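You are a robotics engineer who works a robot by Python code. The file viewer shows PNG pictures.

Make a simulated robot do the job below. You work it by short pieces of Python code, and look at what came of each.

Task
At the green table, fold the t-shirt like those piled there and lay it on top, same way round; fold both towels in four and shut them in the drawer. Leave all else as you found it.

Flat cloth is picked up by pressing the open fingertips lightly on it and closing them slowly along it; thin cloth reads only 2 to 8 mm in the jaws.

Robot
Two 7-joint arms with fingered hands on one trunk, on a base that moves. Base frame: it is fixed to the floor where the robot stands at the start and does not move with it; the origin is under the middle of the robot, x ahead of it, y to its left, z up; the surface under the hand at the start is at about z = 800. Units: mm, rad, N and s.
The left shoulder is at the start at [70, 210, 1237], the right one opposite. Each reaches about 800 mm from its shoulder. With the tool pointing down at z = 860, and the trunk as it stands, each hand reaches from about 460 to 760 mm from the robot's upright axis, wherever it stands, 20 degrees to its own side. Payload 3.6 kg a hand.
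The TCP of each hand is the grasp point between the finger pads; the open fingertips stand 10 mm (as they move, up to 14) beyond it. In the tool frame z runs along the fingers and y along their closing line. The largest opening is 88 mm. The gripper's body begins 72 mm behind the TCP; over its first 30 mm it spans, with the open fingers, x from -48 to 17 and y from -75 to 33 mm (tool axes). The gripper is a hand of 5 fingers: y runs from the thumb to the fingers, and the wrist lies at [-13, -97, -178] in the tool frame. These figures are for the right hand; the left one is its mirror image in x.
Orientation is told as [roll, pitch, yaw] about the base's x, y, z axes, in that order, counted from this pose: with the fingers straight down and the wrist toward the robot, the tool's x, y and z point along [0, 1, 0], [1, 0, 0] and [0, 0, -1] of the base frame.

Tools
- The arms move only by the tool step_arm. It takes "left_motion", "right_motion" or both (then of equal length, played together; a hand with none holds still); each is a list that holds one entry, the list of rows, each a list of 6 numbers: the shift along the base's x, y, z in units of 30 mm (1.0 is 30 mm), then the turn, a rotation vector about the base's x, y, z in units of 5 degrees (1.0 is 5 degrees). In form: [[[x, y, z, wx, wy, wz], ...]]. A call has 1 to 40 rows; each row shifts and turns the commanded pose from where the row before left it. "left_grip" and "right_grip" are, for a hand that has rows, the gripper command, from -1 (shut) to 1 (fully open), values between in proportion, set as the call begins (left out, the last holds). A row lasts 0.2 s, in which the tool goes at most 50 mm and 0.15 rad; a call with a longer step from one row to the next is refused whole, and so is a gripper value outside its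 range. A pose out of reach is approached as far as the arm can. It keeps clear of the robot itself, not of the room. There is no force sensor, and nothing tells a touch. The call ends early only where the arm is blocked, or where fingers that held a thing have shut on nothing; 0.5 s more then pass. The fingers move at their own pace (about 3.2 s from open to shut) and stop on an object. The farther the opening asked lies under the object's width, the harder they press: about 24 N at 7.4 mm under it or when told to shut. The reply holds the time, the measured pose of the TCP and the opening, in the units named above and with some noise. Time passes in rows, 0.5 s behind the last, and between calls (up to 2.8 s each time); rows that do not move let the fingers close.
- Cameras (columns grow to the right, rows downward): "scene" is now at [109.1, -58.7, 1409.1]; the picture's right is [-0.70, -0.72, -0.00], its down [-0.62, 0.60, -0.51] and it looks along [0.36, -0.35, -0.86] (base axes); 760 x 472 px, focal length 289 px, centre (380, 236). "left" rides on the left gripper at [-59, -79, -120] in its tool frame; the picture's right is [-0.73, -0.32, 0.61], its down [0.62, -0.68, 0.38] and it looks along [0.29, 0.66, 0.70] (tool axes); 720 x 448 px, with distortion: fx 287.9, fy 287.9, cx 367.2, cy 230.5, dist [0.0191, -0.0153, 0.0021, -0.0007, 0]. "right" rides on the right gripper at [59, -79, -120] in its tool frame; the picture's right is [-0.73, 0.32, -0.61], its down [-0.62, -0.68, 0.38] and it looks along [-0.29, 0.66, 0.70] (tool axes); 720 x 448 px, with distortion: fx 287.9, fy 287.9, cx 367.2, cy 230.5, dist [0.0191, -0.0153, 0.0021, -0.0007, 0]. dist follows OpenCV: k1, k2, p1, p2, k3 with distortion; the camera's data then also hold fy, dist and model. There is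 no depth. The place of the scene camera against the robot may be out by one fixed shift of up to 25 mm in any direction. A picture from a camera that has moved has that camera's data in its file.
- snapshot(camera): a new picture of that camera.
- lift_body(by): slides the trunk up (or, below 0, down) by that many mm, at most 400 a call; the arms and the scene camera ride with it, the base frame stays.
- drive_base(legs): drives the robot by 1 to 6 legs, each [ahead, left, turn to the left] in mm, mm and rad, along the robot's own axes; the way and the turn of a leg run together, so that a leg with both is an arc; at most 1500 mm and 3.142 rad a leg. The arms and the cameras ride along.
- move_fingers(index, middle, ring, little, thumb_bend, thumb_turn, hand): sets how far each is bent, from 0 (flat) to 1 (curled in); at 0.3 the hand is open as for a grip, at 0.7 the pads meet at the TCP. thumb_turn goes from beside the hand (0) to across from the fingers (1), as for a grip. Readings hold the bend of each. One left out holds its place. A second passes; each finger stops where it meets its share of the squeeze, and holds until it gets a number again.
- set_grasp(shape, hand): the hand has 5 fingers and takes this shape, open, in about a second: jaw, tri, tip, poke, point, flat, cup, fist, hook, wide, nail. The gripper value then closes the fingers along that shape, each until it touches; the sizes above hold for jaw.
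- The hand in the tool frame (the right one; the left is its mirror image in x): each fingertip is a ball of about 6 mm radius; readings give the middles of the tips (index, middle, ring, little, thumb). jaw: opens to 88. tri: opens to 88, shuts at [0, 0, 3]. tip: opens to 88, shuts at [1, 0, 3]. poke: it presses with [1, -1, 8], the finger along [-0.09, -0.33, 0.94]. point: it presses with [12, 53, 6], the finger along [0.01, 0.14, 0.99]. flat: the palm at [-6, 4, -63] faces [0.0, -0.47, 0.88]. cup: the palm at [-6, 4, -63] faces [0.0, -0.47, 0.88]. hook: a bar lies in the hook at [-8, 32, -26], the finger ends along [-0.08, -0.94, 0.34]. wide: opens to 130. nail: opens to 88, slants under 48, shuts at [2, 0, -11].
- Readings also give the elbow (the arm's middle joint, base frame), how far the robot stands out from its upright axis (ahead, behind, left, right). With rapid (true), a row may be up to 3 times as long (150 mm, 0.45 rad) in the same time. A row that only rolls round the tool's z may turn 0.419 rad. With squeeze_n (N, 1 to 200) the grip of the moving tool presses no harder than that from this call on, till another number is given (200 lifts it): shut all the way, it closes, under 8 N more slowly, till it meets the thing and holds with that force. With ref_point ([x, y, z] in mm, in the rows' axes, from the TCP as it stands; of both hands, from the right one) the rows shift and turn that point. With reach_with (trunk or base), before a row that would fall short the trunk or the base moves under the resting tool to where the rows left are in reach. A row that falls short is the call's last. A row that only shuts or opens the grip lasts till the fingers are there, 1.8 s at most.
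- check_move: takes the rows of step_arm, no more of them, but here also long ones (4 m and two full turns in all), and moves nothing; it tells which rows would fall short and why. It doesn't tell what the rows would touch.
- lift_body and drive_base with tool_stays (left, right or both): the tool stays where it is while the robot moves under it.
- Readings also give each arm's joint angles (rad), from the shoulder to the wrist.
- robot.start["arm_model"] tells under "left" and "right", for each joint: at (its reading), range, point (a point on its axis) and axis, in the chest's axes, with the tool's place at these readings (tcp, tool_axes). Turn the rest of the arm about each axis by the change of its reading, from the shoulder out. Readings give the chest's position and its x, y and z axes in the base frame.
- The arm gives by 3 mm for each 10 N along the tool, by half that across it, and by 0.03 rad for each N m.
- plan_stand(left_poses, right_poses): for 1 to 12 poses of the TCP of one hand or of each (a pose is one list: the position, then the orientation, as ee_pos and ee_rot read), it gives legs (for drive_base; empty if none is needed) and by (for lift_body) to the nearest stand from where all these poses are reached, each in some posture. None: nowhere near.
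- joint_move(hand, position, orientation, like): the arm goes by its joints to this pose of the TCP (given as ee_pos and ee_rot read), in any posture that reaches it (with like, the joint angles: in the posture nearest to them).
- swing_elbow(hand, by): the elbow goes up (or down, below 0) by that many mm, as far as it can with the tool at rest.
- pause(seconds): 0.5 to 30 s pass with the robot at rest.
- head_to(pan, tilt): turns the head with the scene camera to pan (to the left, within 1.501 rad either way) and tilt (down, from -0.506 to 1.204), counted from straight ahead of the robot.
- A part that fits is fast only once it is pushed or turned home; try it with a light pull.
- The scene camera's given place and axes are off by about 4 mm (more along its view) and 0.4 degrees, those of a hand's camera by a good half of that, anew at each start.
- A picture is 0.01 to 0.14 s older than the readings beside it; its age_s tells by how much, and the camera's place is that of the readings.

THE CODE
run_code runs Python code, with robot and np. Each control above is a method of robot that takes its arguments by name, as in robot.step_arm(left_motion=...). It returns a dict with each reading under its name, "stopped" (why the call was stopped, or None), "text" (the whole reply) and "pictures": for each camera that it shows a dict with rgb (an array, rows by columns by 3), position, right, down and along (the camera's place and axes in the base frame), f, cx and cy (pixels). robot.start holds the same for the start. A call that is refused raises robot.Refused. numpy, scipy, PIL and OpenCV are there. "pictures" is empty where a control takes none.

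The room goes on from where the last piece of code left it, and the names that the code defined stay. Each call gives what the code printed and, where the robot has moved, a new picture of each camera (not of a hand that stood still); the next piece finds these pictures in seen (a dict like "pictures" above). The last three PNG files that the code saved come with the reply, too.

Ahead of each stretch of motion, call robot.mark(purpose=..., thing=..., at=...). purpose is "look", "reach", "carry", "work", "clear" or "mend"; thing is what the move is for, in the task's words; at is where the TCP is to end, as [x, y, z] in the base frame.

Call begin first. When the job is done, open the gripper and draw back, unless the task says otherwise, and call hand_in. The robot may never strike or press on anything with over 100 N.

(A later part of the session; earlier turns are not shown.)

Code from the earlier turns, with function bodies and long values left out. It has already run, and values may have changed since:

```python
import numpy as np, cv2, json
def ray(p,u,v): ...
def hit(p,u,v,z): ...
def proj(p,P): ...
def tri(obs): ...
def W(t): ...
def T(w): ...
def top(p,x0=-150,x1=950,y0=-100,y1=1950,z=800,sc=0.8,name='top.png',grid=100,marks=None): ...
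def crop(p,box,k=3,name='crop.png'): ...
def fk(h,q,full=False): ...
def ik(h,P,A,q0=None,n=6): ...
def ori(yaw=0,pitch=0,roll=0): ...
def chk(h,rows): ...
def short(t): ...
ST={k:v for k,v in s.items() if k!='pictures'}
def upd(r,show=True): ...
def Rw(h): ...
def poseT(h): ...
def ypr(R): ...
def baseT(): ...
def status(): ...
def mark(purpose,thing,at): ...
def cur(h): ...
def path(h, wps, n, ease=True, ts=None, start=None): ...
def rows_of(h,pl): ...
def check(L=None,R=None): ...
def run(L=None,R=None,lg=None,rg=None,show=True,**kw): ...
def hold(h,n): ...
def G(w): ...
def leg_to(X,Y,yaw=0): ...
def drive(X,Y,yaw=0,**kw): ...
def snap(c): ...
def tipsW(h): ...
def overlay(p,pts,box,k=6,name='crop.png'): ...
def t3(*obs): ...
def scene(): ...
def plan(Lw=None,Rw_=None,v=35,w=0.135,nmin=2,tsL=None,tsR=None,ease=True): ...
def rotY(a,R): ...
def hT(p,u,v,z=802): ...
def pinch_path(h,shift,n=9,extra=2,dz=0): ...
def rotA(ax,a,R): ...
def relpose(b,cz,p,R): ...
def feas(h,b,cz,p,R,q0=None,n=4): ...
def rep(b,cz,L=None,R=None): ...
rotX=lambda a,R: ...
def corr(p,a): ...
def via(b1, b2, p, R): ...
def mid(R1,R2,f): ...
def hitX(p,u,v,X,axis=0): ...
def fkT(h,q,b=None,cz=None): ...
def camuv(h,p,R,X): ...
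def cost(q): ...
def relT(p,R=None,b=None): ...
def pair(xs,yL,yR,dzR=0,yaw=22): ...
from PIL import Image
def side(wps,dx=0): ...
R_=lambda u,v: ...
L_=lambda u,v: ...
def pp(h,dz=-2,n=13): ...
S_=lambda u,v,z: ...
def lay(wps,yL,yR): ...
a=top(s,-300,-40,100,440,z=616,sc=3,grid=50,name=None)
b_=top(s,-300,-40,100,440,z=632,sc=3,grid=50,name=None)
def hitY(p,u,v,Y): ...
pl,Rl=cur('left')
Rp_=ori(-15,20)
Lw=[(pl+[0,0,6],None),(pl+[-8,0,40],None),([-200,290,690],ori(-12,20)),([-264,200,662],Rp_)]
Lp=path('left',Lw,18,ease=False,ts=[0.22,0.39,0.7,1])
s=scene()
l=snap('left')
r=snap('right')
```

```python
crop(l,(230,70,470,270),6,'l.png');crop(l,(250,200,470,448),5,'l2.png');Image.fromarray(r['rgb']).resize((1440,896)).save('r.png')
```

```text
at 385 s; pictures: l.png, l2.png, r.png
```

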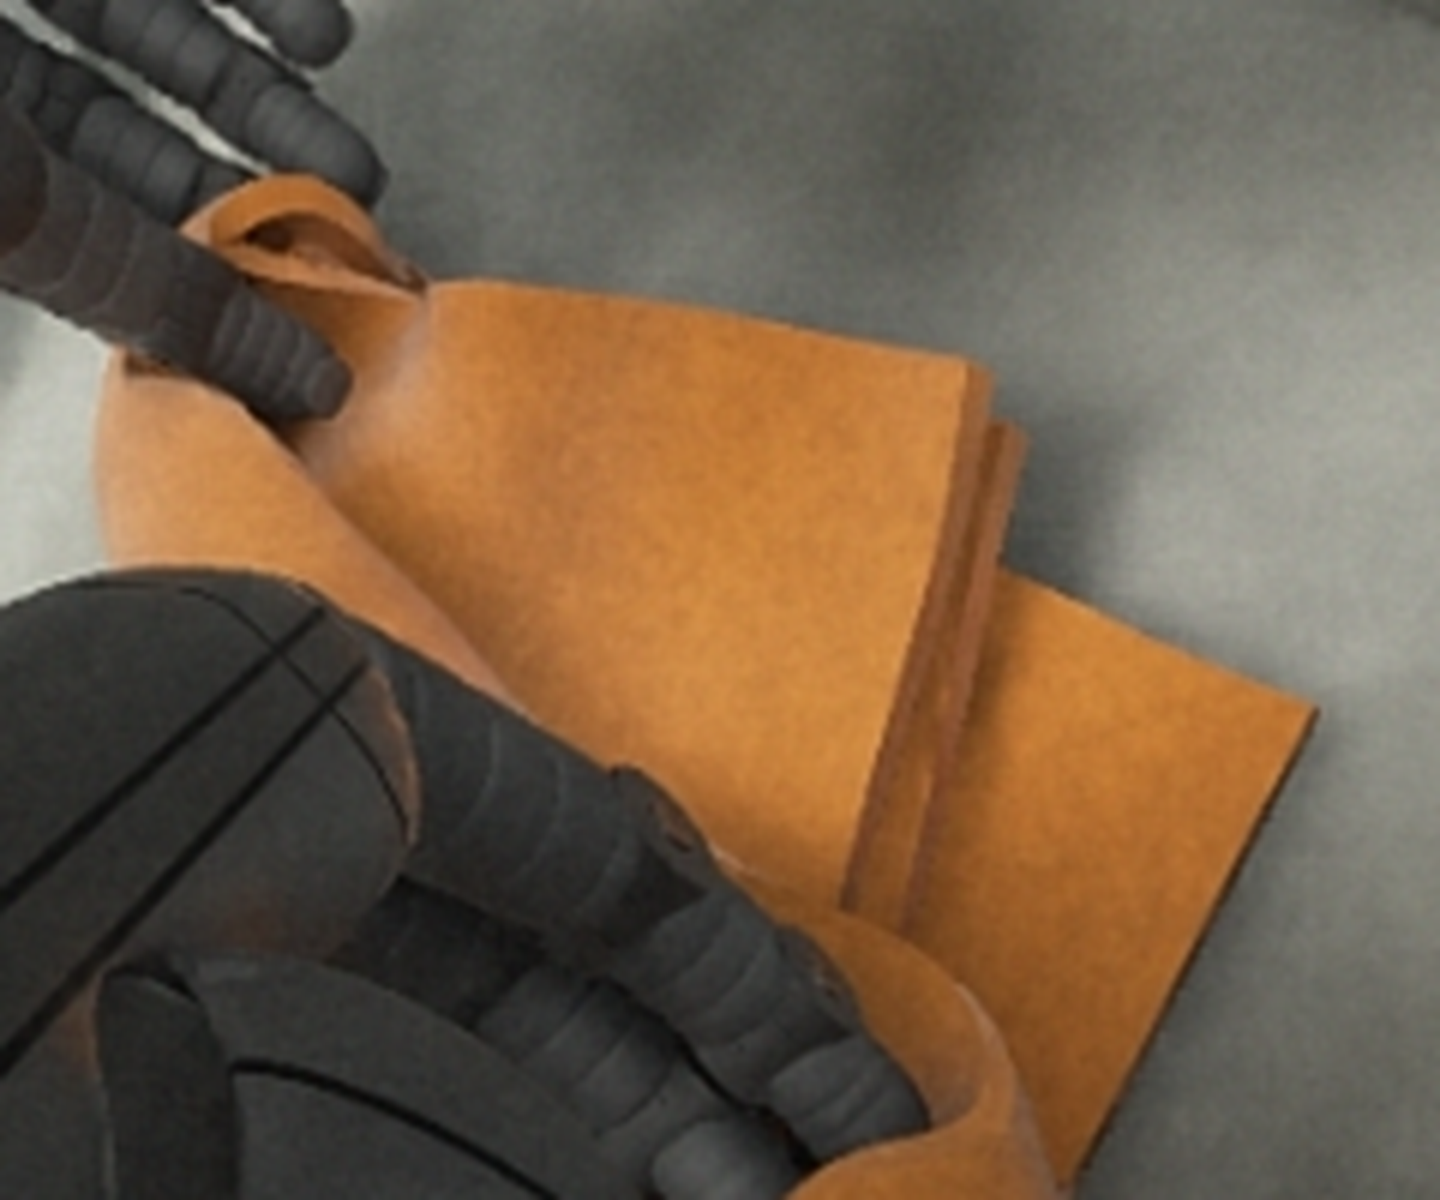

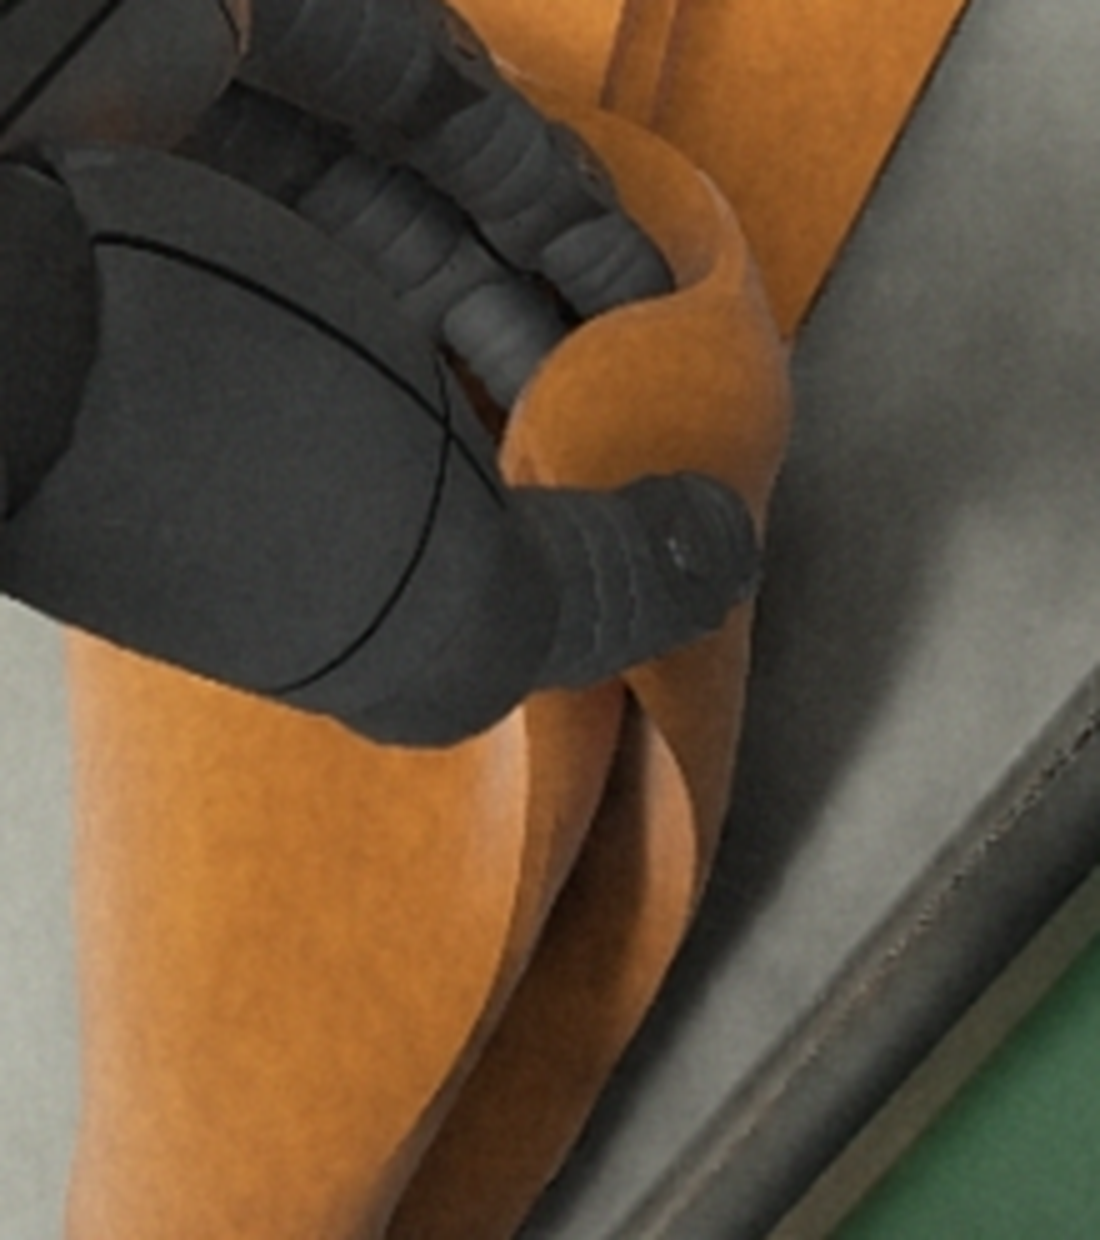

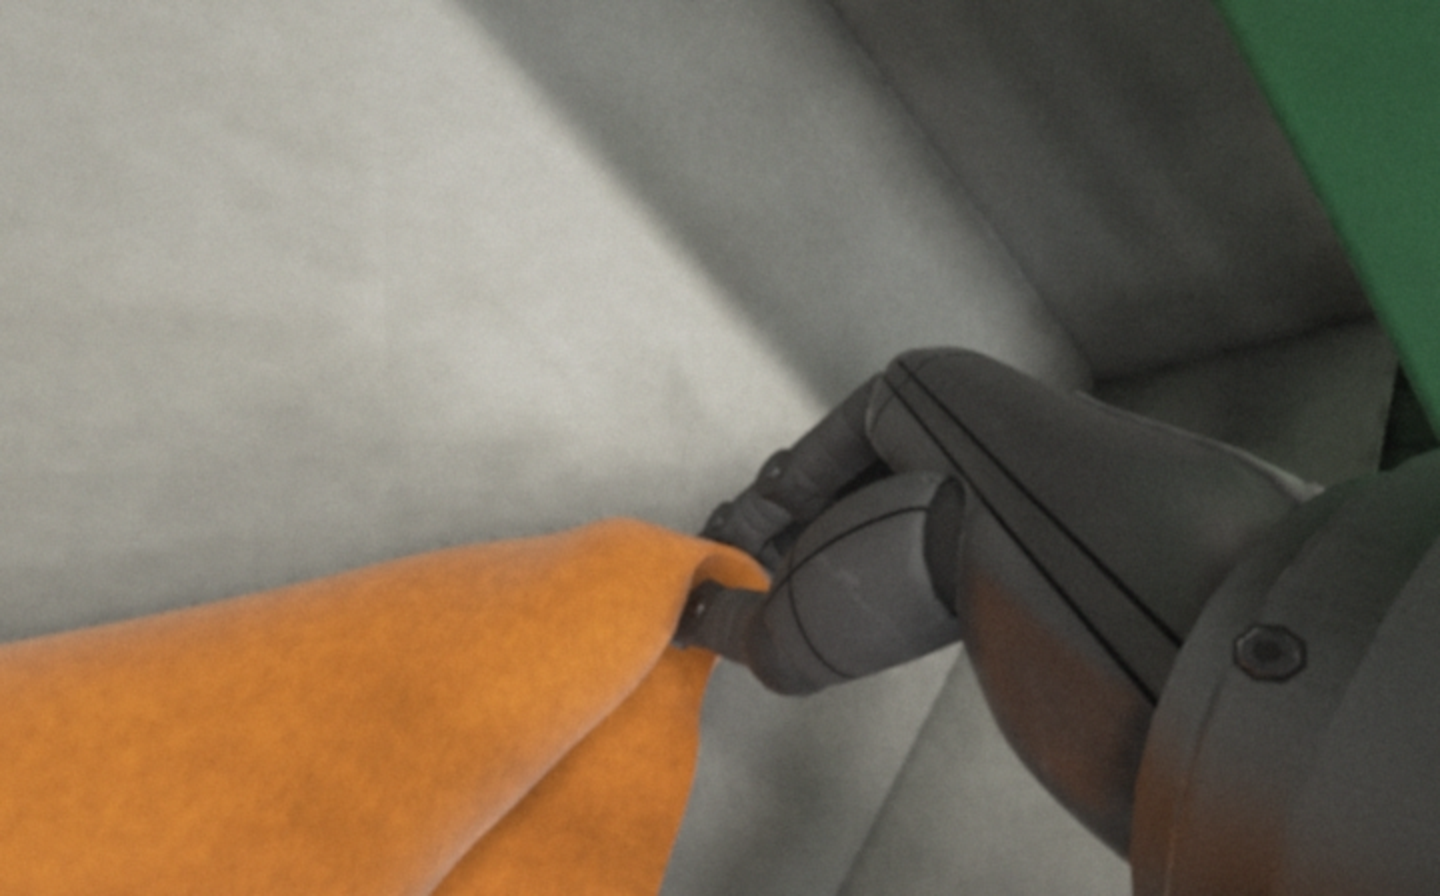

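```python
mark('mend','orange towel',[-255,365,800])
pl,Rl=cur('left');pr,Rr=cur('right')
Lw=[(pl+[0,0,1],None),([-235,270,700],ori(-11,23)),([-215,345,745],ori(-7,27)),([-255,365,800],ori(-5,30))]
Rw_=[(pr+[0,0,0.5],None),([-112,171,660],ori(5,22)),([-175,171,735],ori(5,27)),([-255,171,800],ori(5,30))]
ts=[0.2,0.48,0.75,1]
Lp=path('left',Lw,22,ease=False,ts=ts);Rp=path('right',Rw_,22,ease=False,ts=ts)
print([int(np.linalg.norm(a[0]-b_[0])) for a,b_ in zip(Lp,Rp)])
if check(Lp,Rp): run(Lp,Rp,lg=-1)
s=scene();l=snap('left');r=snap('right')
crop(s,(270,160,490,320),5,'s.png')
```

```text
[167, 167, 167, 167, 167, 165, 162, 160, 160, 161, 163, 164, 166, 168, 173, 177, 180, 183, 187, 190, 193, 194]
every row is in reach
l [-255.   365.8  799.5] [-5.3 30.1 -0.1] w 8.6 elb [-364.  632. 1099.] q [ 1.5   0.64 -1.88  1.86  1.29 -1.21  1.21]
r [-255.2  170.5  799.2] [ 5.  30.   0.1] w 0.0 elb [-359.  -96. 1101.] q [ 1.51  0.58 -1.89  1.83  1.3  -1.2   1.24]
base [-6.936e+02  2.613e+02 -5.000e-01] chest z 1127.1 t 390.9
at 391 s; pictures: scene, right, left, s.png
```

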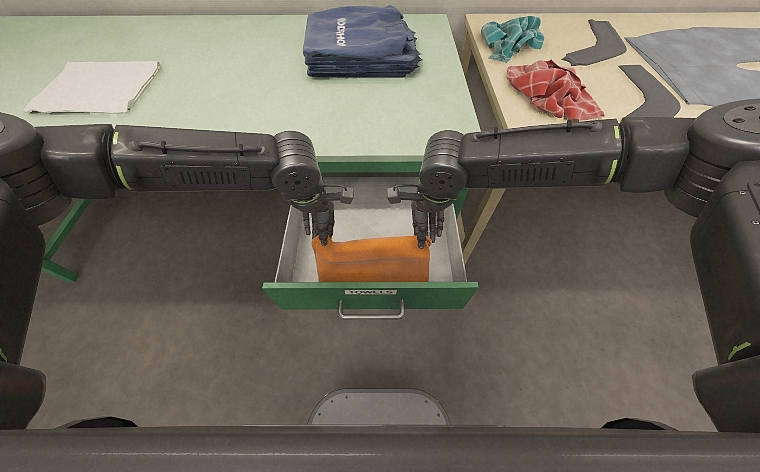

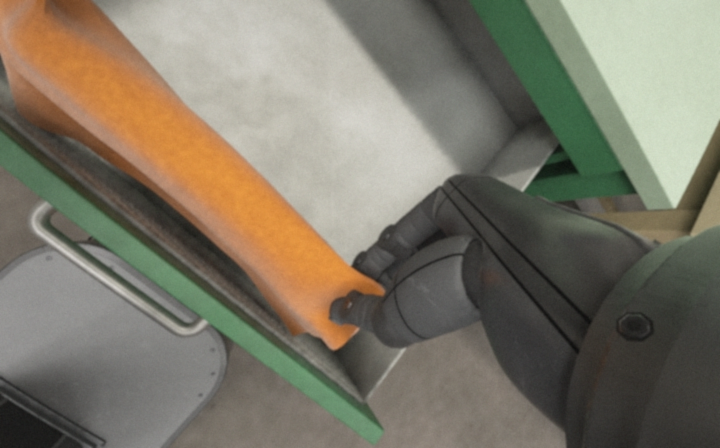

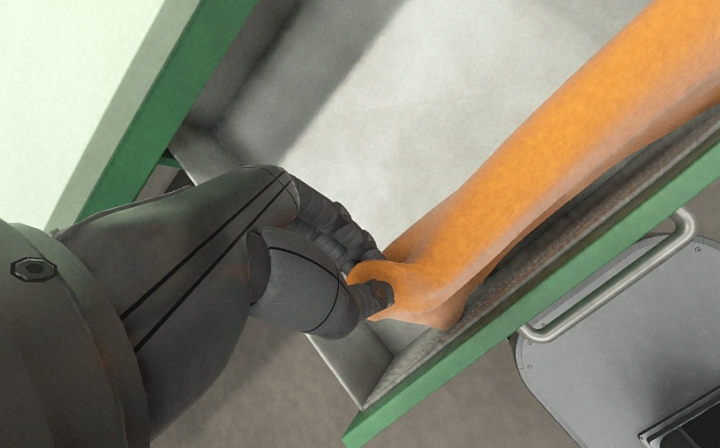

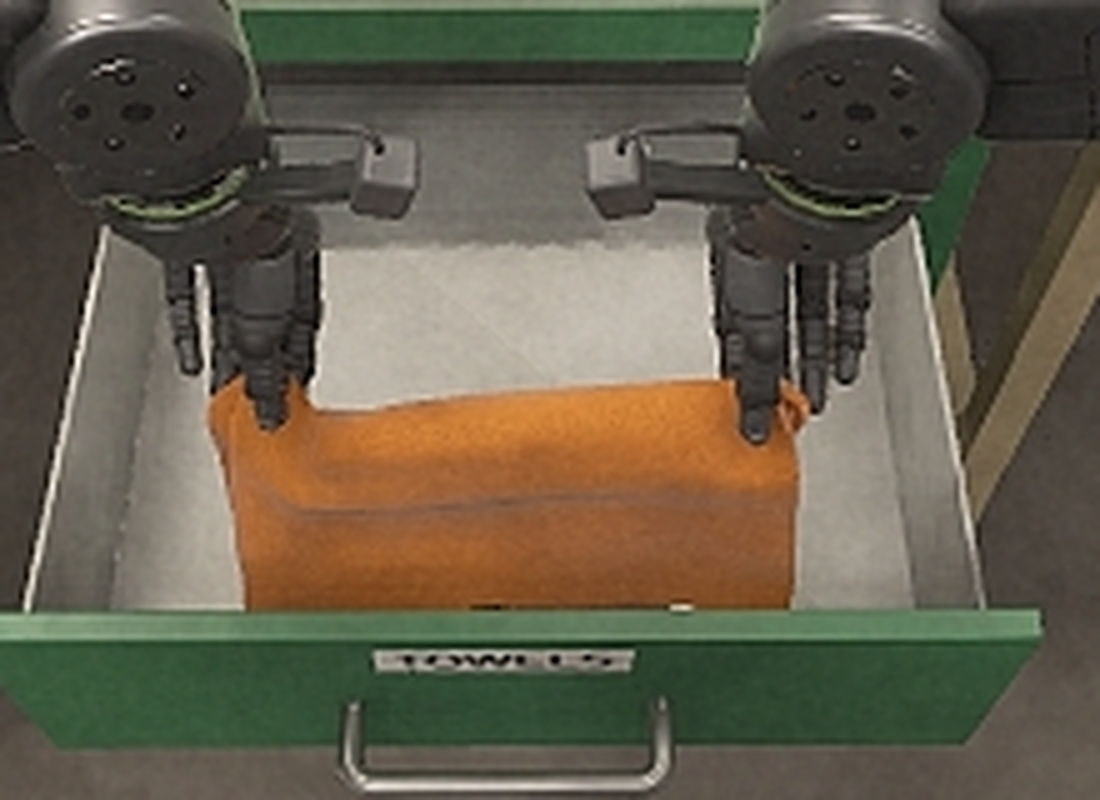

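```python
mark('mend','orange towel',[-101,171,637])
Lw,Rw_=lay([(-240,768,31),(-200,740,31),(-150,692,29),(-101,637,21)],371,169)
Lp,Rp=plan(Lw,Rw_,v=19,w=0.09);print(len(Lp))
if check(Lp,Rp): run(Lp,Rp)
s=scene();l=snap('left');r=snap('right')
crop(s,(315,210,435,290),10,'s.png');top(s,-300,-40,100,440,z=622,sc=3,grid=50);
```

```text
18
every row is in reach
l [-101.2  370.9  637. ] [-5.1 21.3 -0. ] w 7.8 elb [-351.  502.  990.] q [ 1.13  0.2  -1.82  0.72  1.34 -0.8   0.62]
r [-100.8  168.8  636.5] [ 5.2 21.2 -0.1] w 0.0 elb [-354.   42.  988.] q [ 1.13  0.11 -1.83  0.63  1.36 -0.8   0.6 ]
base [-6.936e+02  2.613e+02 -5.000e-01] chest z 1125.9 t 395.3
at 395 s; pictures: scene, right, left, s.png, top.png
```

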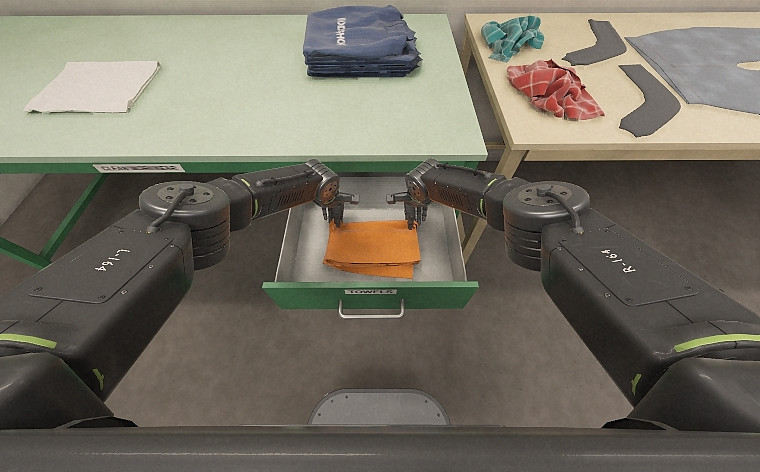

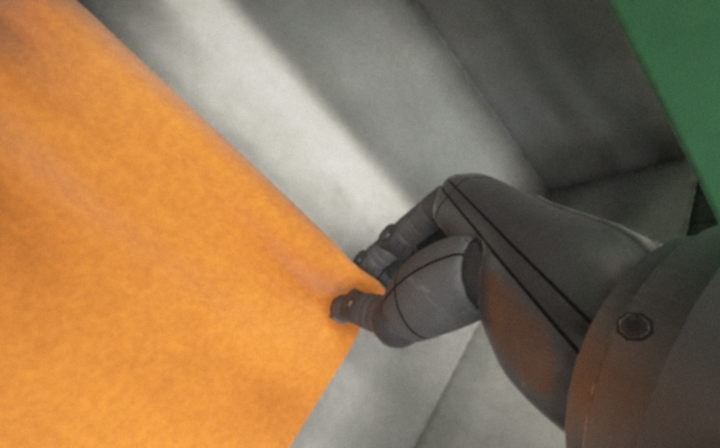

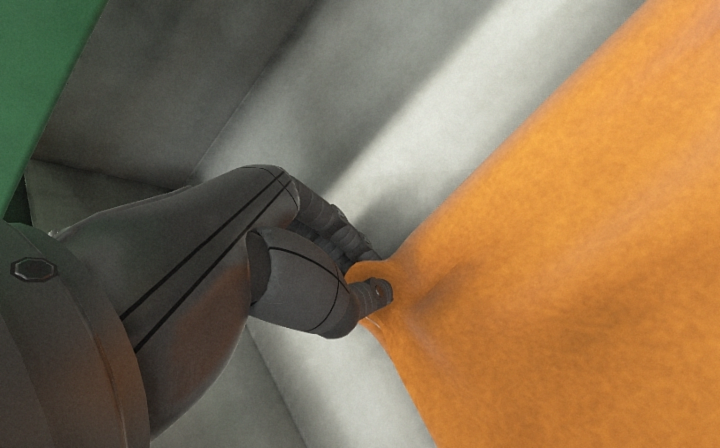

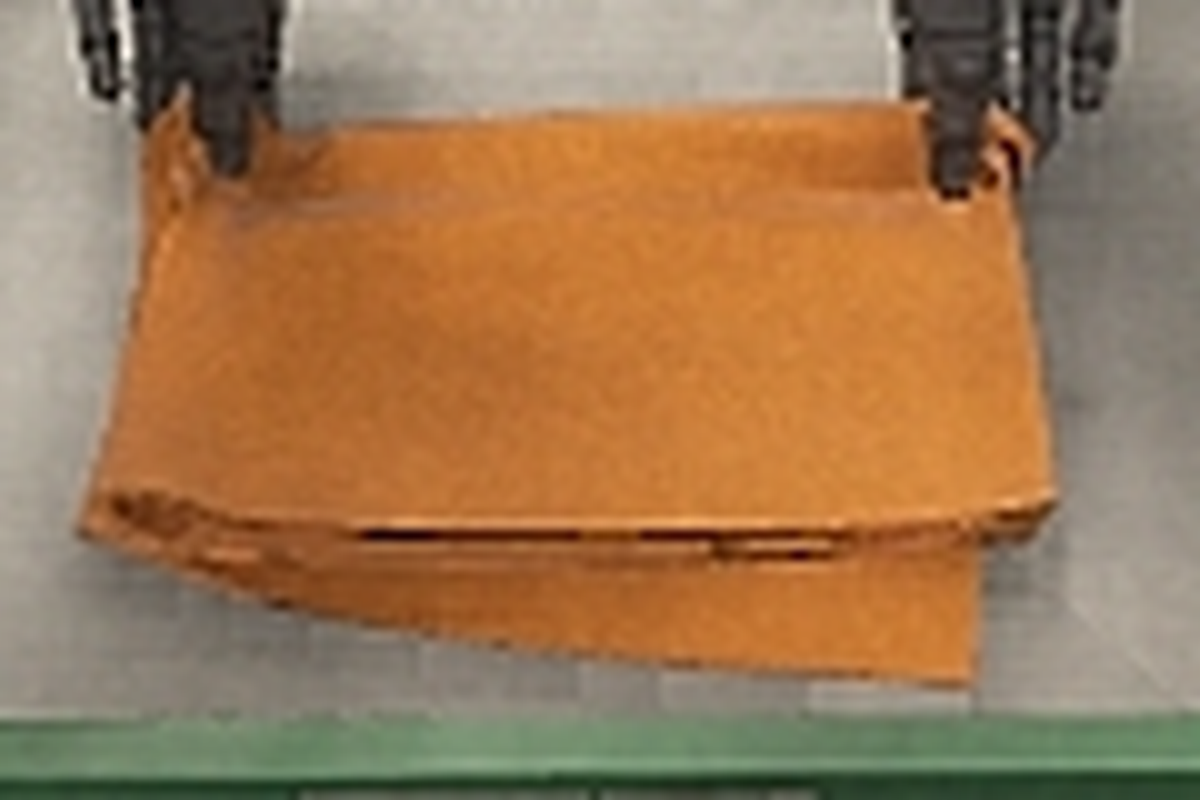

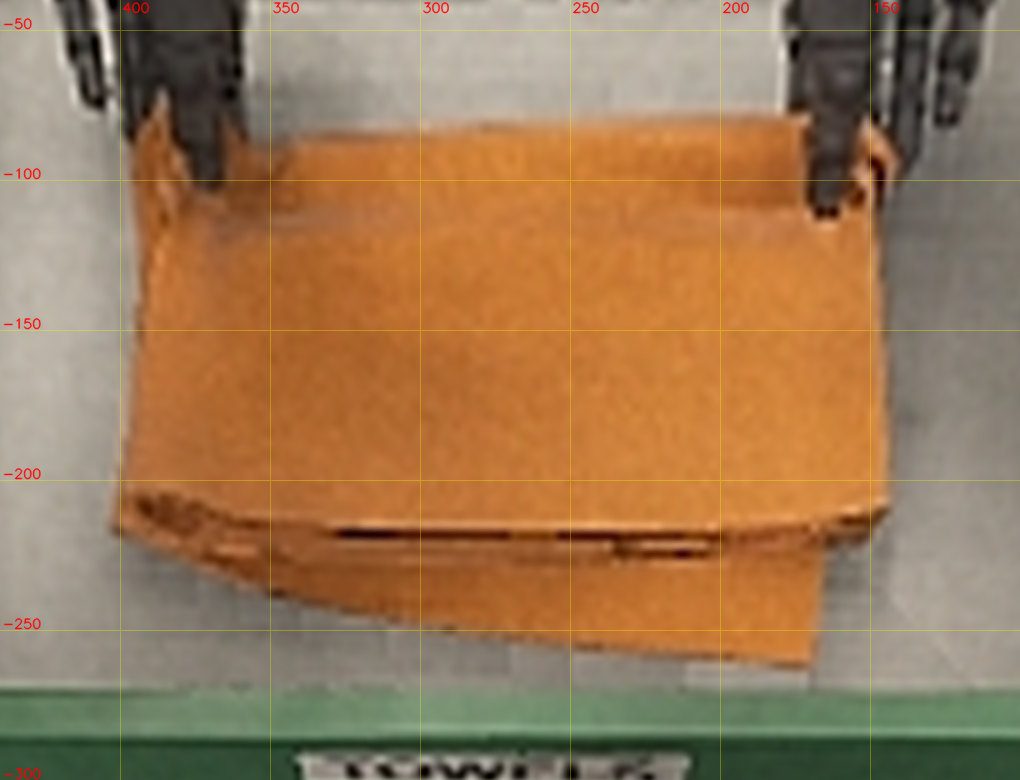

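```python
mark('clear','orange towel',[-104,375,690])
pl,Rl=cur('left')
Lp=[(pl+[0,0,d],Rl) for d in (1,2,3,4,5,6,7,9,14,24,38,50)]
run(Lp,None,lg=G(56))
print(T(tipsW('left')).round(1))
s=scene();l=snap('left')
crop(s,(315,195,435,290),9,'s.png')
```

```text
l [-101.5  372.1  685.8] [-5.  20.8  0. ] w 58.1 elb [-342.  536. 1025.] q [ 1.25  0.31 -1.86  0.97  1.3  -0.87  0.76]
r [-100.3  168.2  636.3] [ 5.1 21.2 -0.1] w 0.0 elb [-353.   42.  988.] q [ 1.13  0.11 -1.83  0.63  1.36 -0.8   0.59]
base [-6.936e+02  2.613e+02 -5.000e-01] chest z 1126.8 t 398.2
[[ -71.6  364.8  670.3]
 [ -70.1  378.7  670.5]
 [ -67.8  393.3  673. ]
 [ -61.7  404.9  682.6]
 [-135.3  375.8  695.5]]
at 398 s; pictures: scene, left, s.png
```

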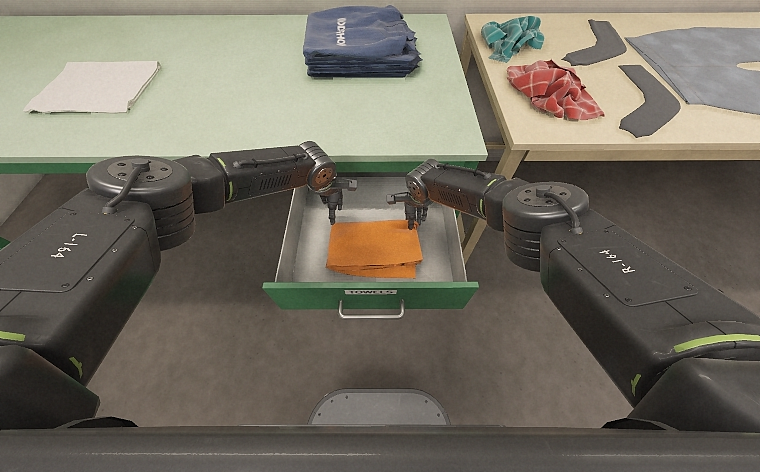

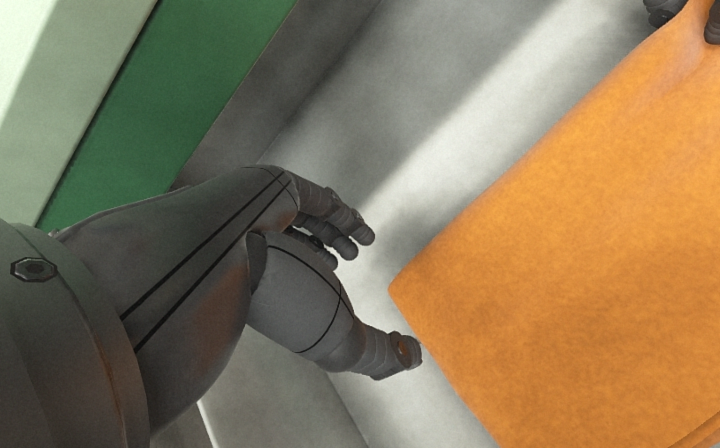

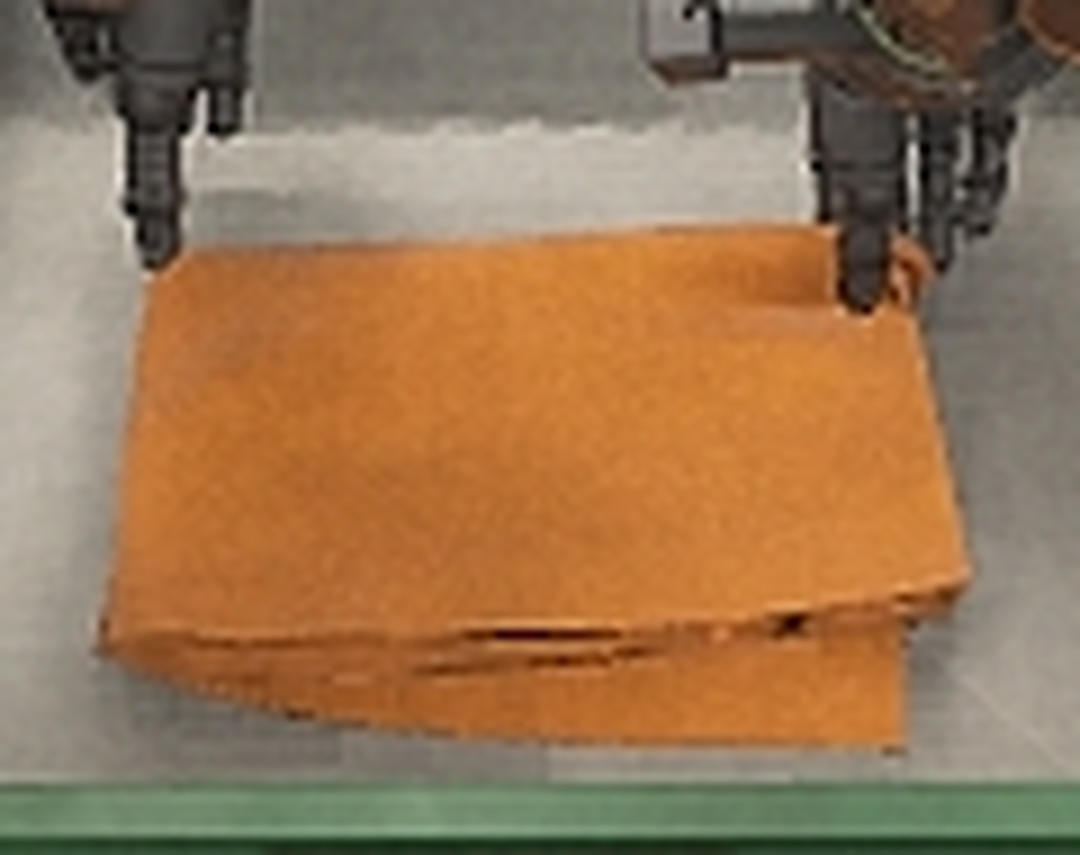

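```python
mark('mend','orange towel',[-266,196,665])
Rp_=ori(-10,20)
Lp=plan([([-190,300,698],ori(-8,20)),([-266,196,668],Rp_)],None,v=30)[0]
if check(Lp,None): run(Lp,None,lg=G(24))
print(T(tipsW('left')).round(1))
s2=scene();l=snap('left')
crop(l,(230,70,500,330),5,'l.png');top(l,-300,-40,100,340,z=617,sc=3.5,grid=50);
t3((l,449,188),(s,315+903/9,195+750/9))
```

```text
every row is in reach
l [-267.   196.1  667.1] [-10.1  20.1   0.1] w 22.6 elb [-344.  470. 1001.] q [ 1.18  0.09 -1.95  1.42  0.89 -1.08  1.46]
r [-100.4  167.9  636.3] [ 5.2 21.2 -0.1] w 0.0 elb [-353.   42.  988.] q [ 1.13  0.11 -1.83  0.62  1.36 -0.8   0.59]
base [-6.936e+02  2.613e+02 -5.000e-01] chest z 1126.7 t 400.9
[[-253.5  188.2  657.3]
 [-250.   201.7  658.4]
 [-245.8  216.   660.1]
 [-237.6  226.8  669.3]
 [-284.7  199.3  670.2]]
[-158.6  121.2  380.3] [8.1 8.1]
at 401 s; pictures: scene, left, l.png, top.png
```

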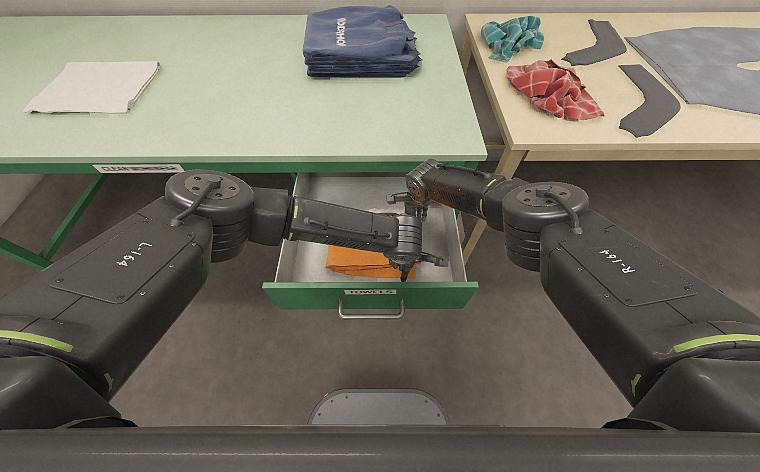

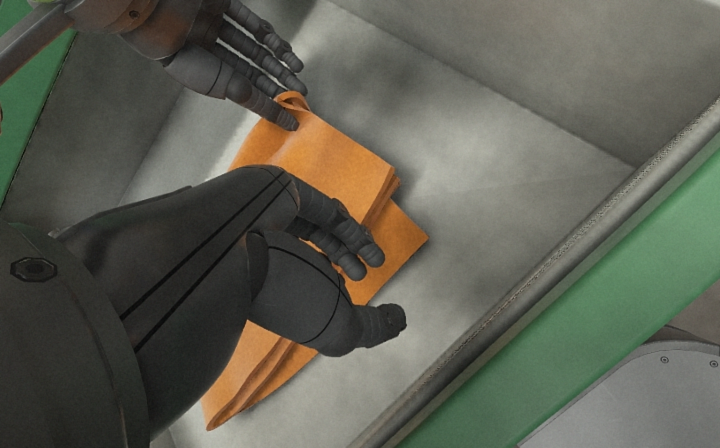

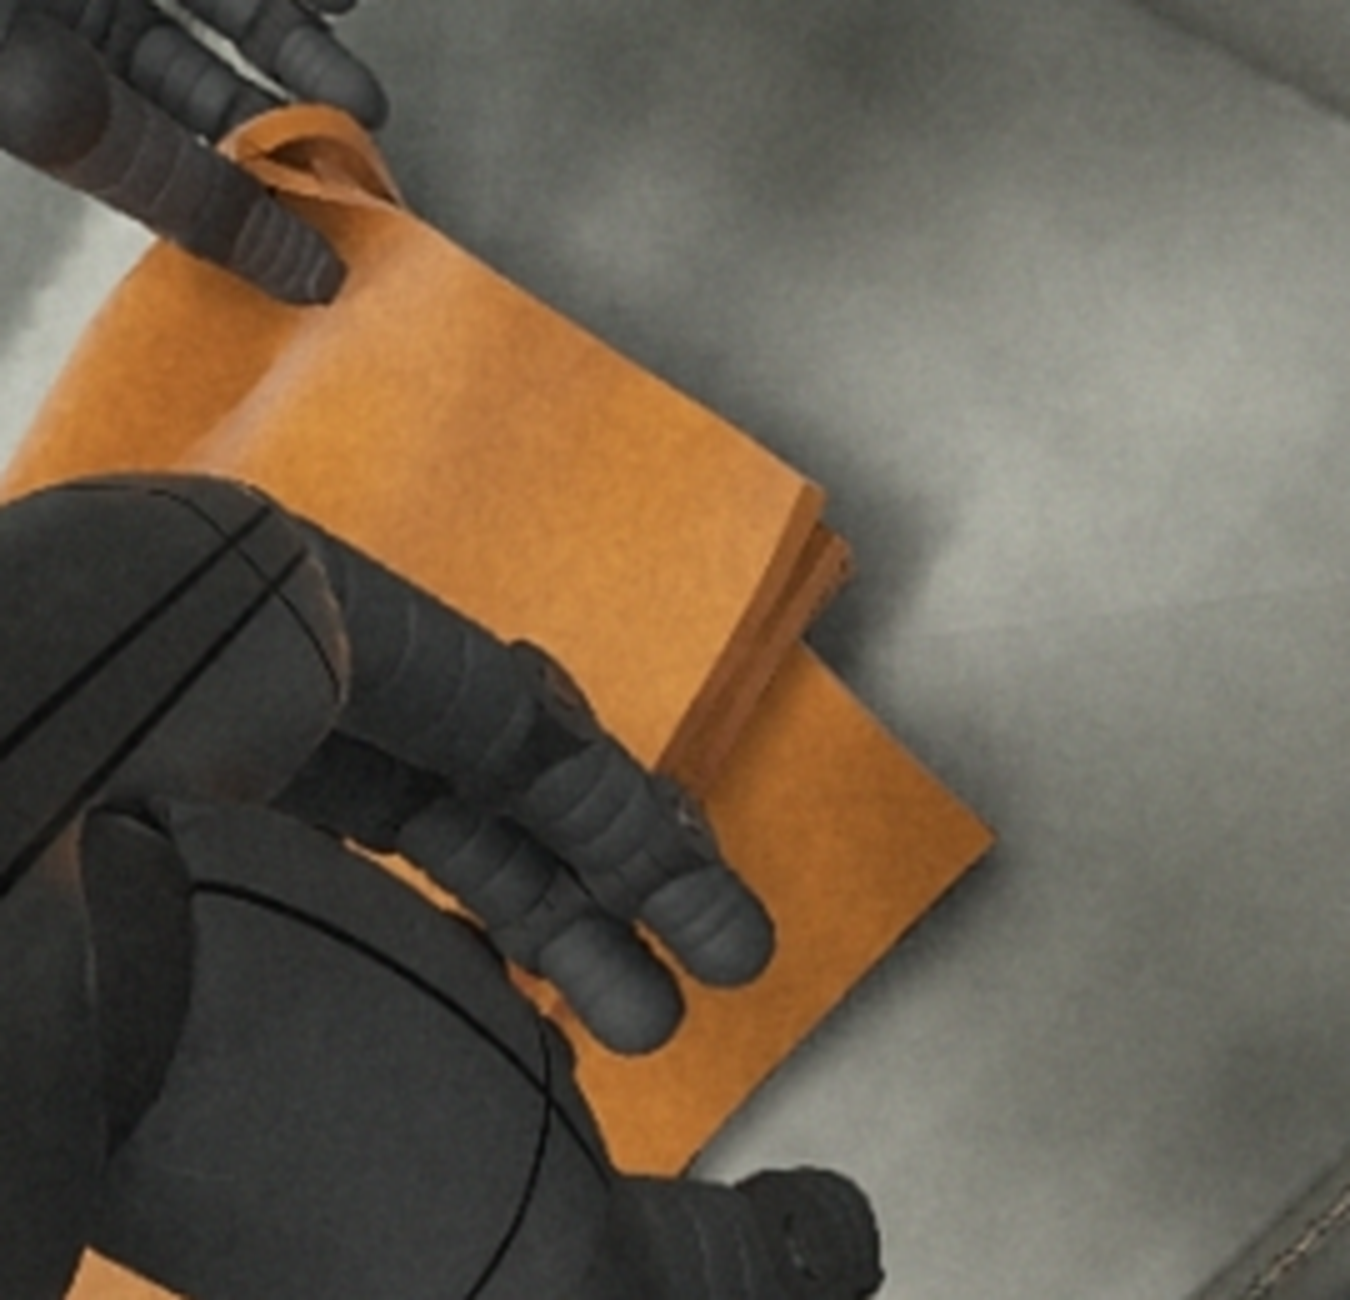

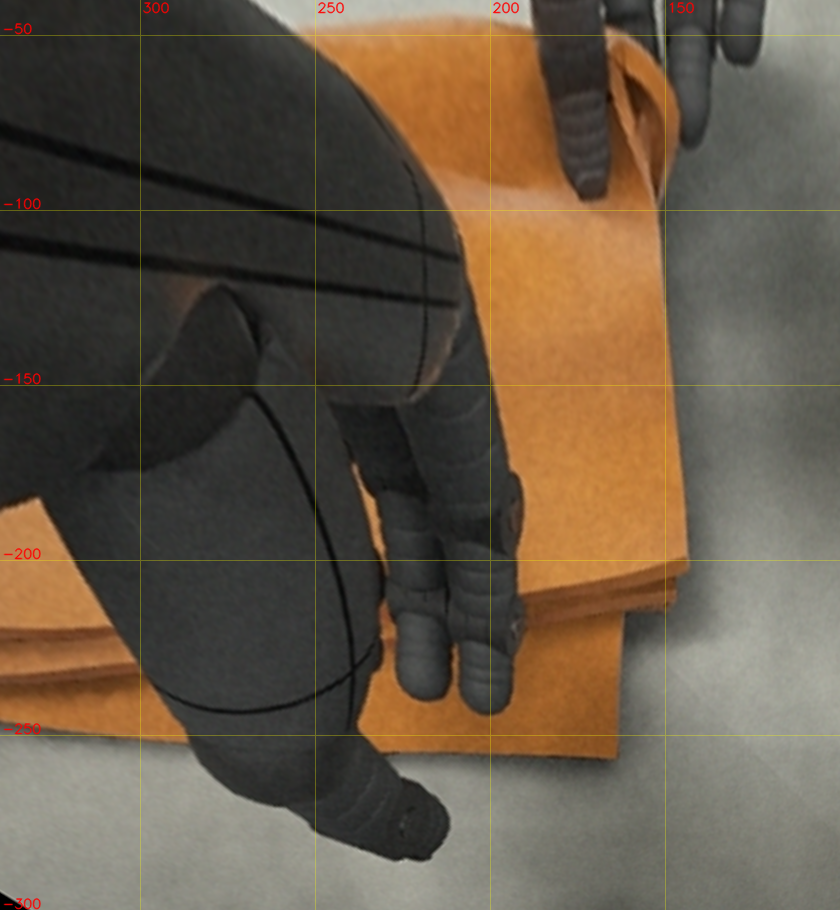

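```python
t3((l,429,238),(s,315+903/9,195+750/9));t3((l,391.5,166),(s,315+968/9,195+577/9));t3((l,400,181),(s,315+955/9,195+610/9))
im=Image.fromarray(l['rgb']).crop((190,300,370,448)).resize((1440,1184),Image.BICUBIC)
a=np.array(im).astype(float);g=a[...,0];g=np.clip((g-70)*1.7,0,255).astype(np.uint8);Image.fromarray(g).save('l.png')
im=Image.fromarray(l['rgb']).crop((345,150,445,320)).resize((800,1360),Image.BICUBIC)
a=np.array(im).astype(float);g=a[...,0];g=np.clip((g-50)*1.6,0,255).astype(np.uint8);Image.fromarray(g).save('l2.png')
print(T(l['position']))
```

```text
[-260.9  162.2  623.6] [2.3 2.3]
[-227.   144.   662.1] [1.2 1.2]
[-232.1  147.1  652.1] [1.2 1.2]
[-309.5267994   143.78338031  807.        ]
at 401 s; pictures: l.png, l2.png
```

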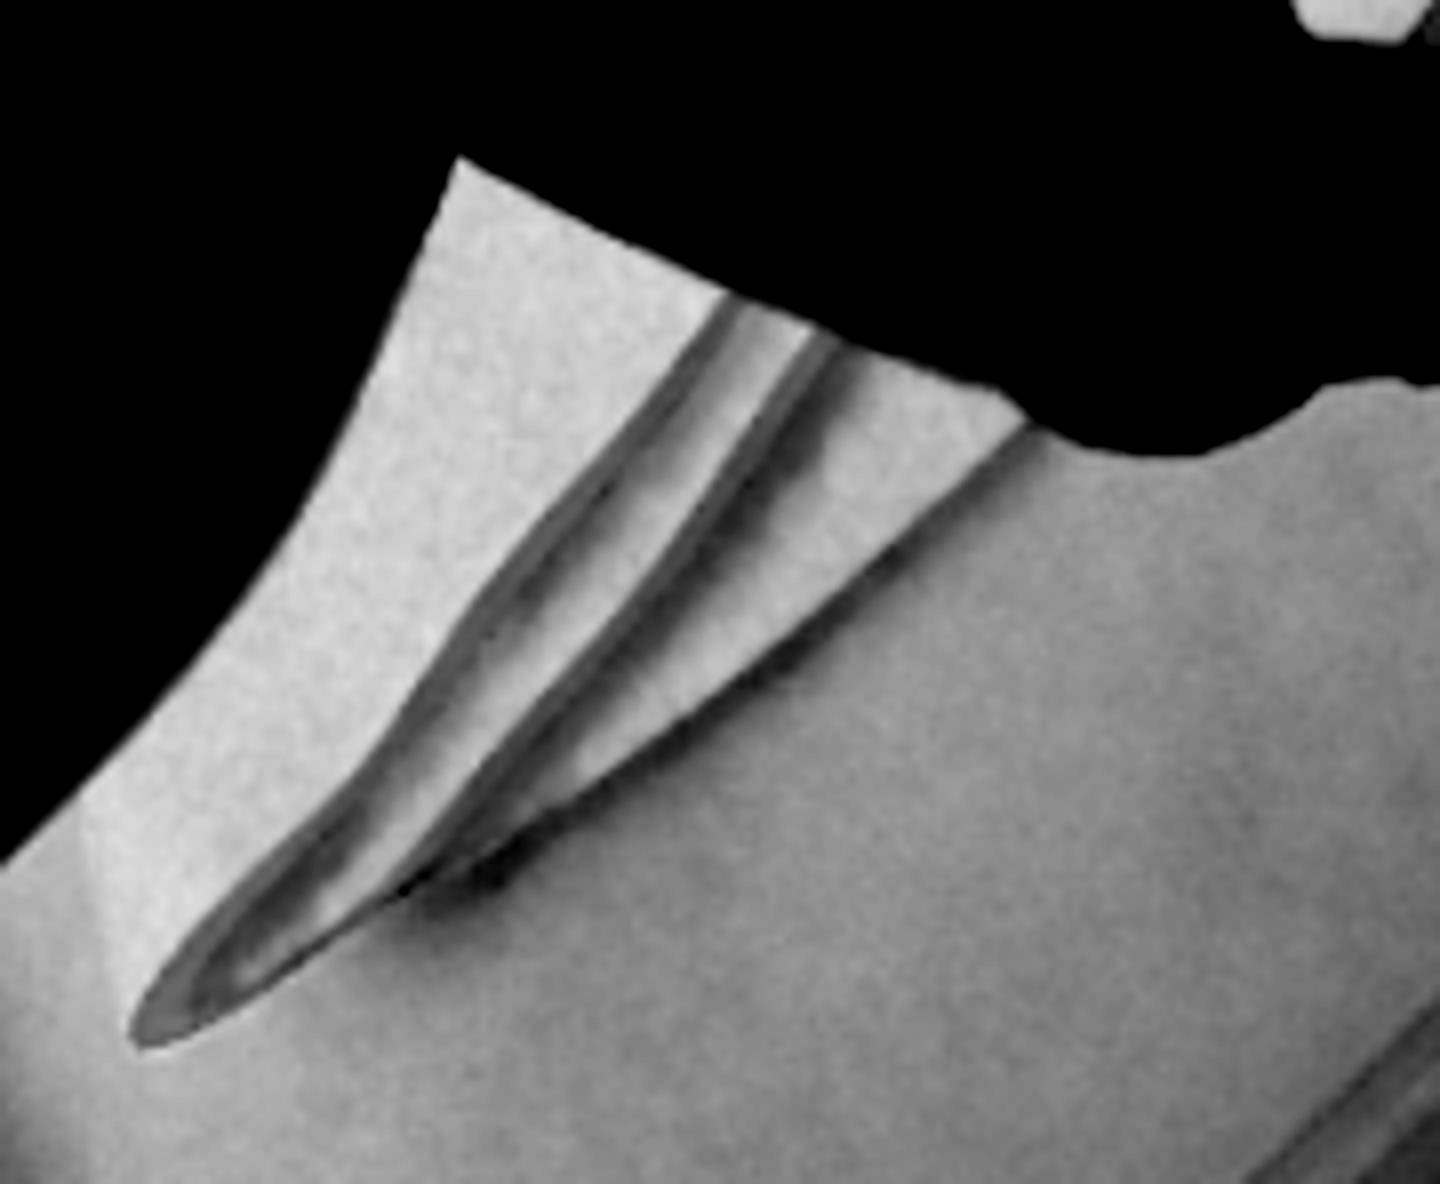

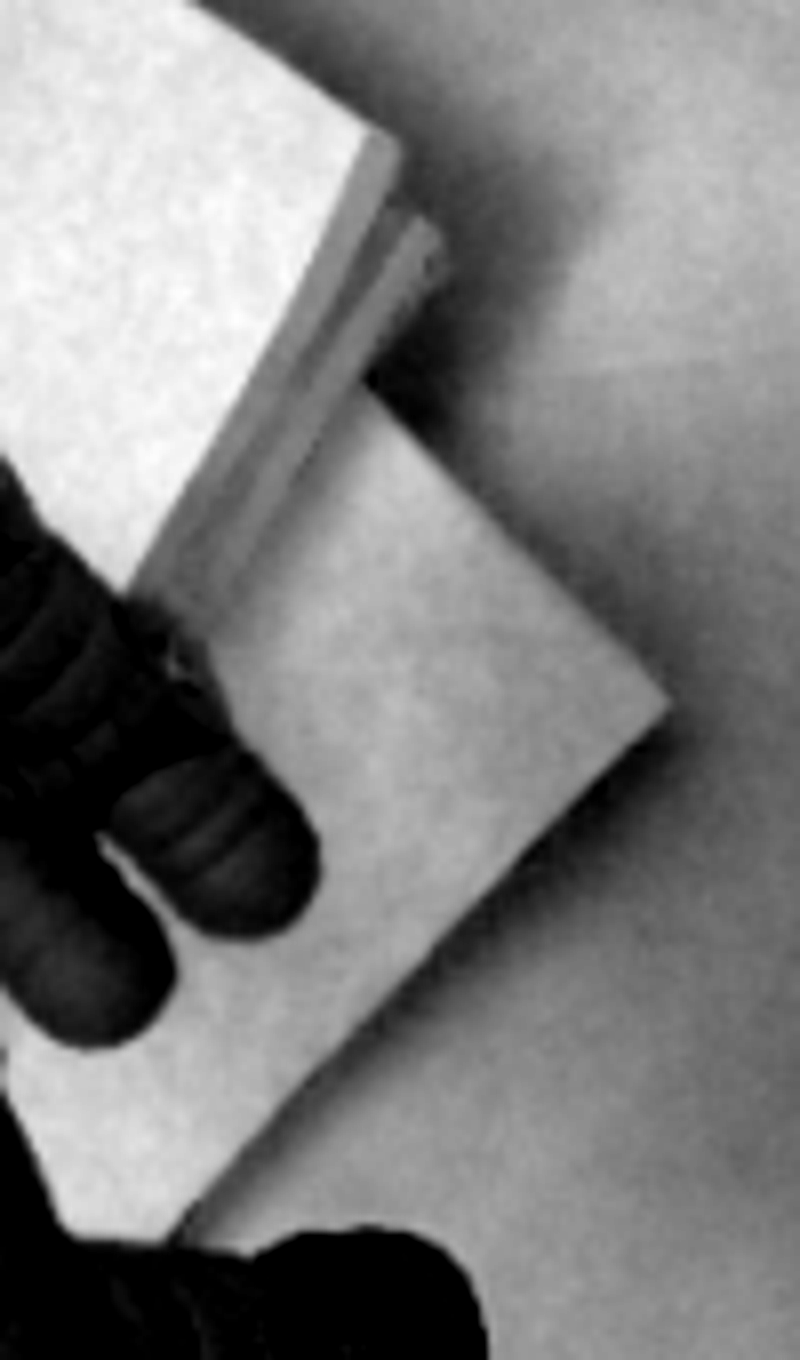

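```python
tl=np.array(ST['left_fingertips']);tip=tl[:2].mean(0);print(tip)
def tippose(P,R): return (np.array(P,float)-R@tip,R)
R1=ori(-4,17)
mark('mend','orange towel',tippose([-253,188,619],R1)[0])
Lp=plan([tippose([-254,189,640],R1),tippose([-253,188,619],R1)],None,v=12,nmin=6)[0]
if check(Lp,None): run(Lp,None)
print(Lp[-1][0].round(1),T(tipsW('left')).round(1))
l=snap('left');crop(l,(230,70,500,380),4,'l.png')
```

```text
[ 1.55 17.4   3.5 ]
every row is in reach
l [-267.7  187.7  630.6] [-4.  16.7 -0.1] w 22.2 elb [-357.  452.  978.] q [ 1.1   0.03 -1.98  1.31  0.77 -1.06  1.62]
r [-100.8  167.9  636.6] [ 5.2 21.2 -0.1] w 0.0 elb [-353.   42.  988.] q [ 1.13  0.11 -1.83  0.62  1.36 -0.8   0.59]
base [-6.935e+02  2.614e+02 -5.000e-01] chest z 1126.4 t 402.7
[-268.7  187.5  627.4] [[-254.2  181.8  623.7]
 [-252.4  195.6  623.8]
 [-248.4  209.3  625.2]
 [-242.   221.4  634.1]
 [-285.9  189.1  632.6]]
at 403 s; pictures: scene, left, l.png
```

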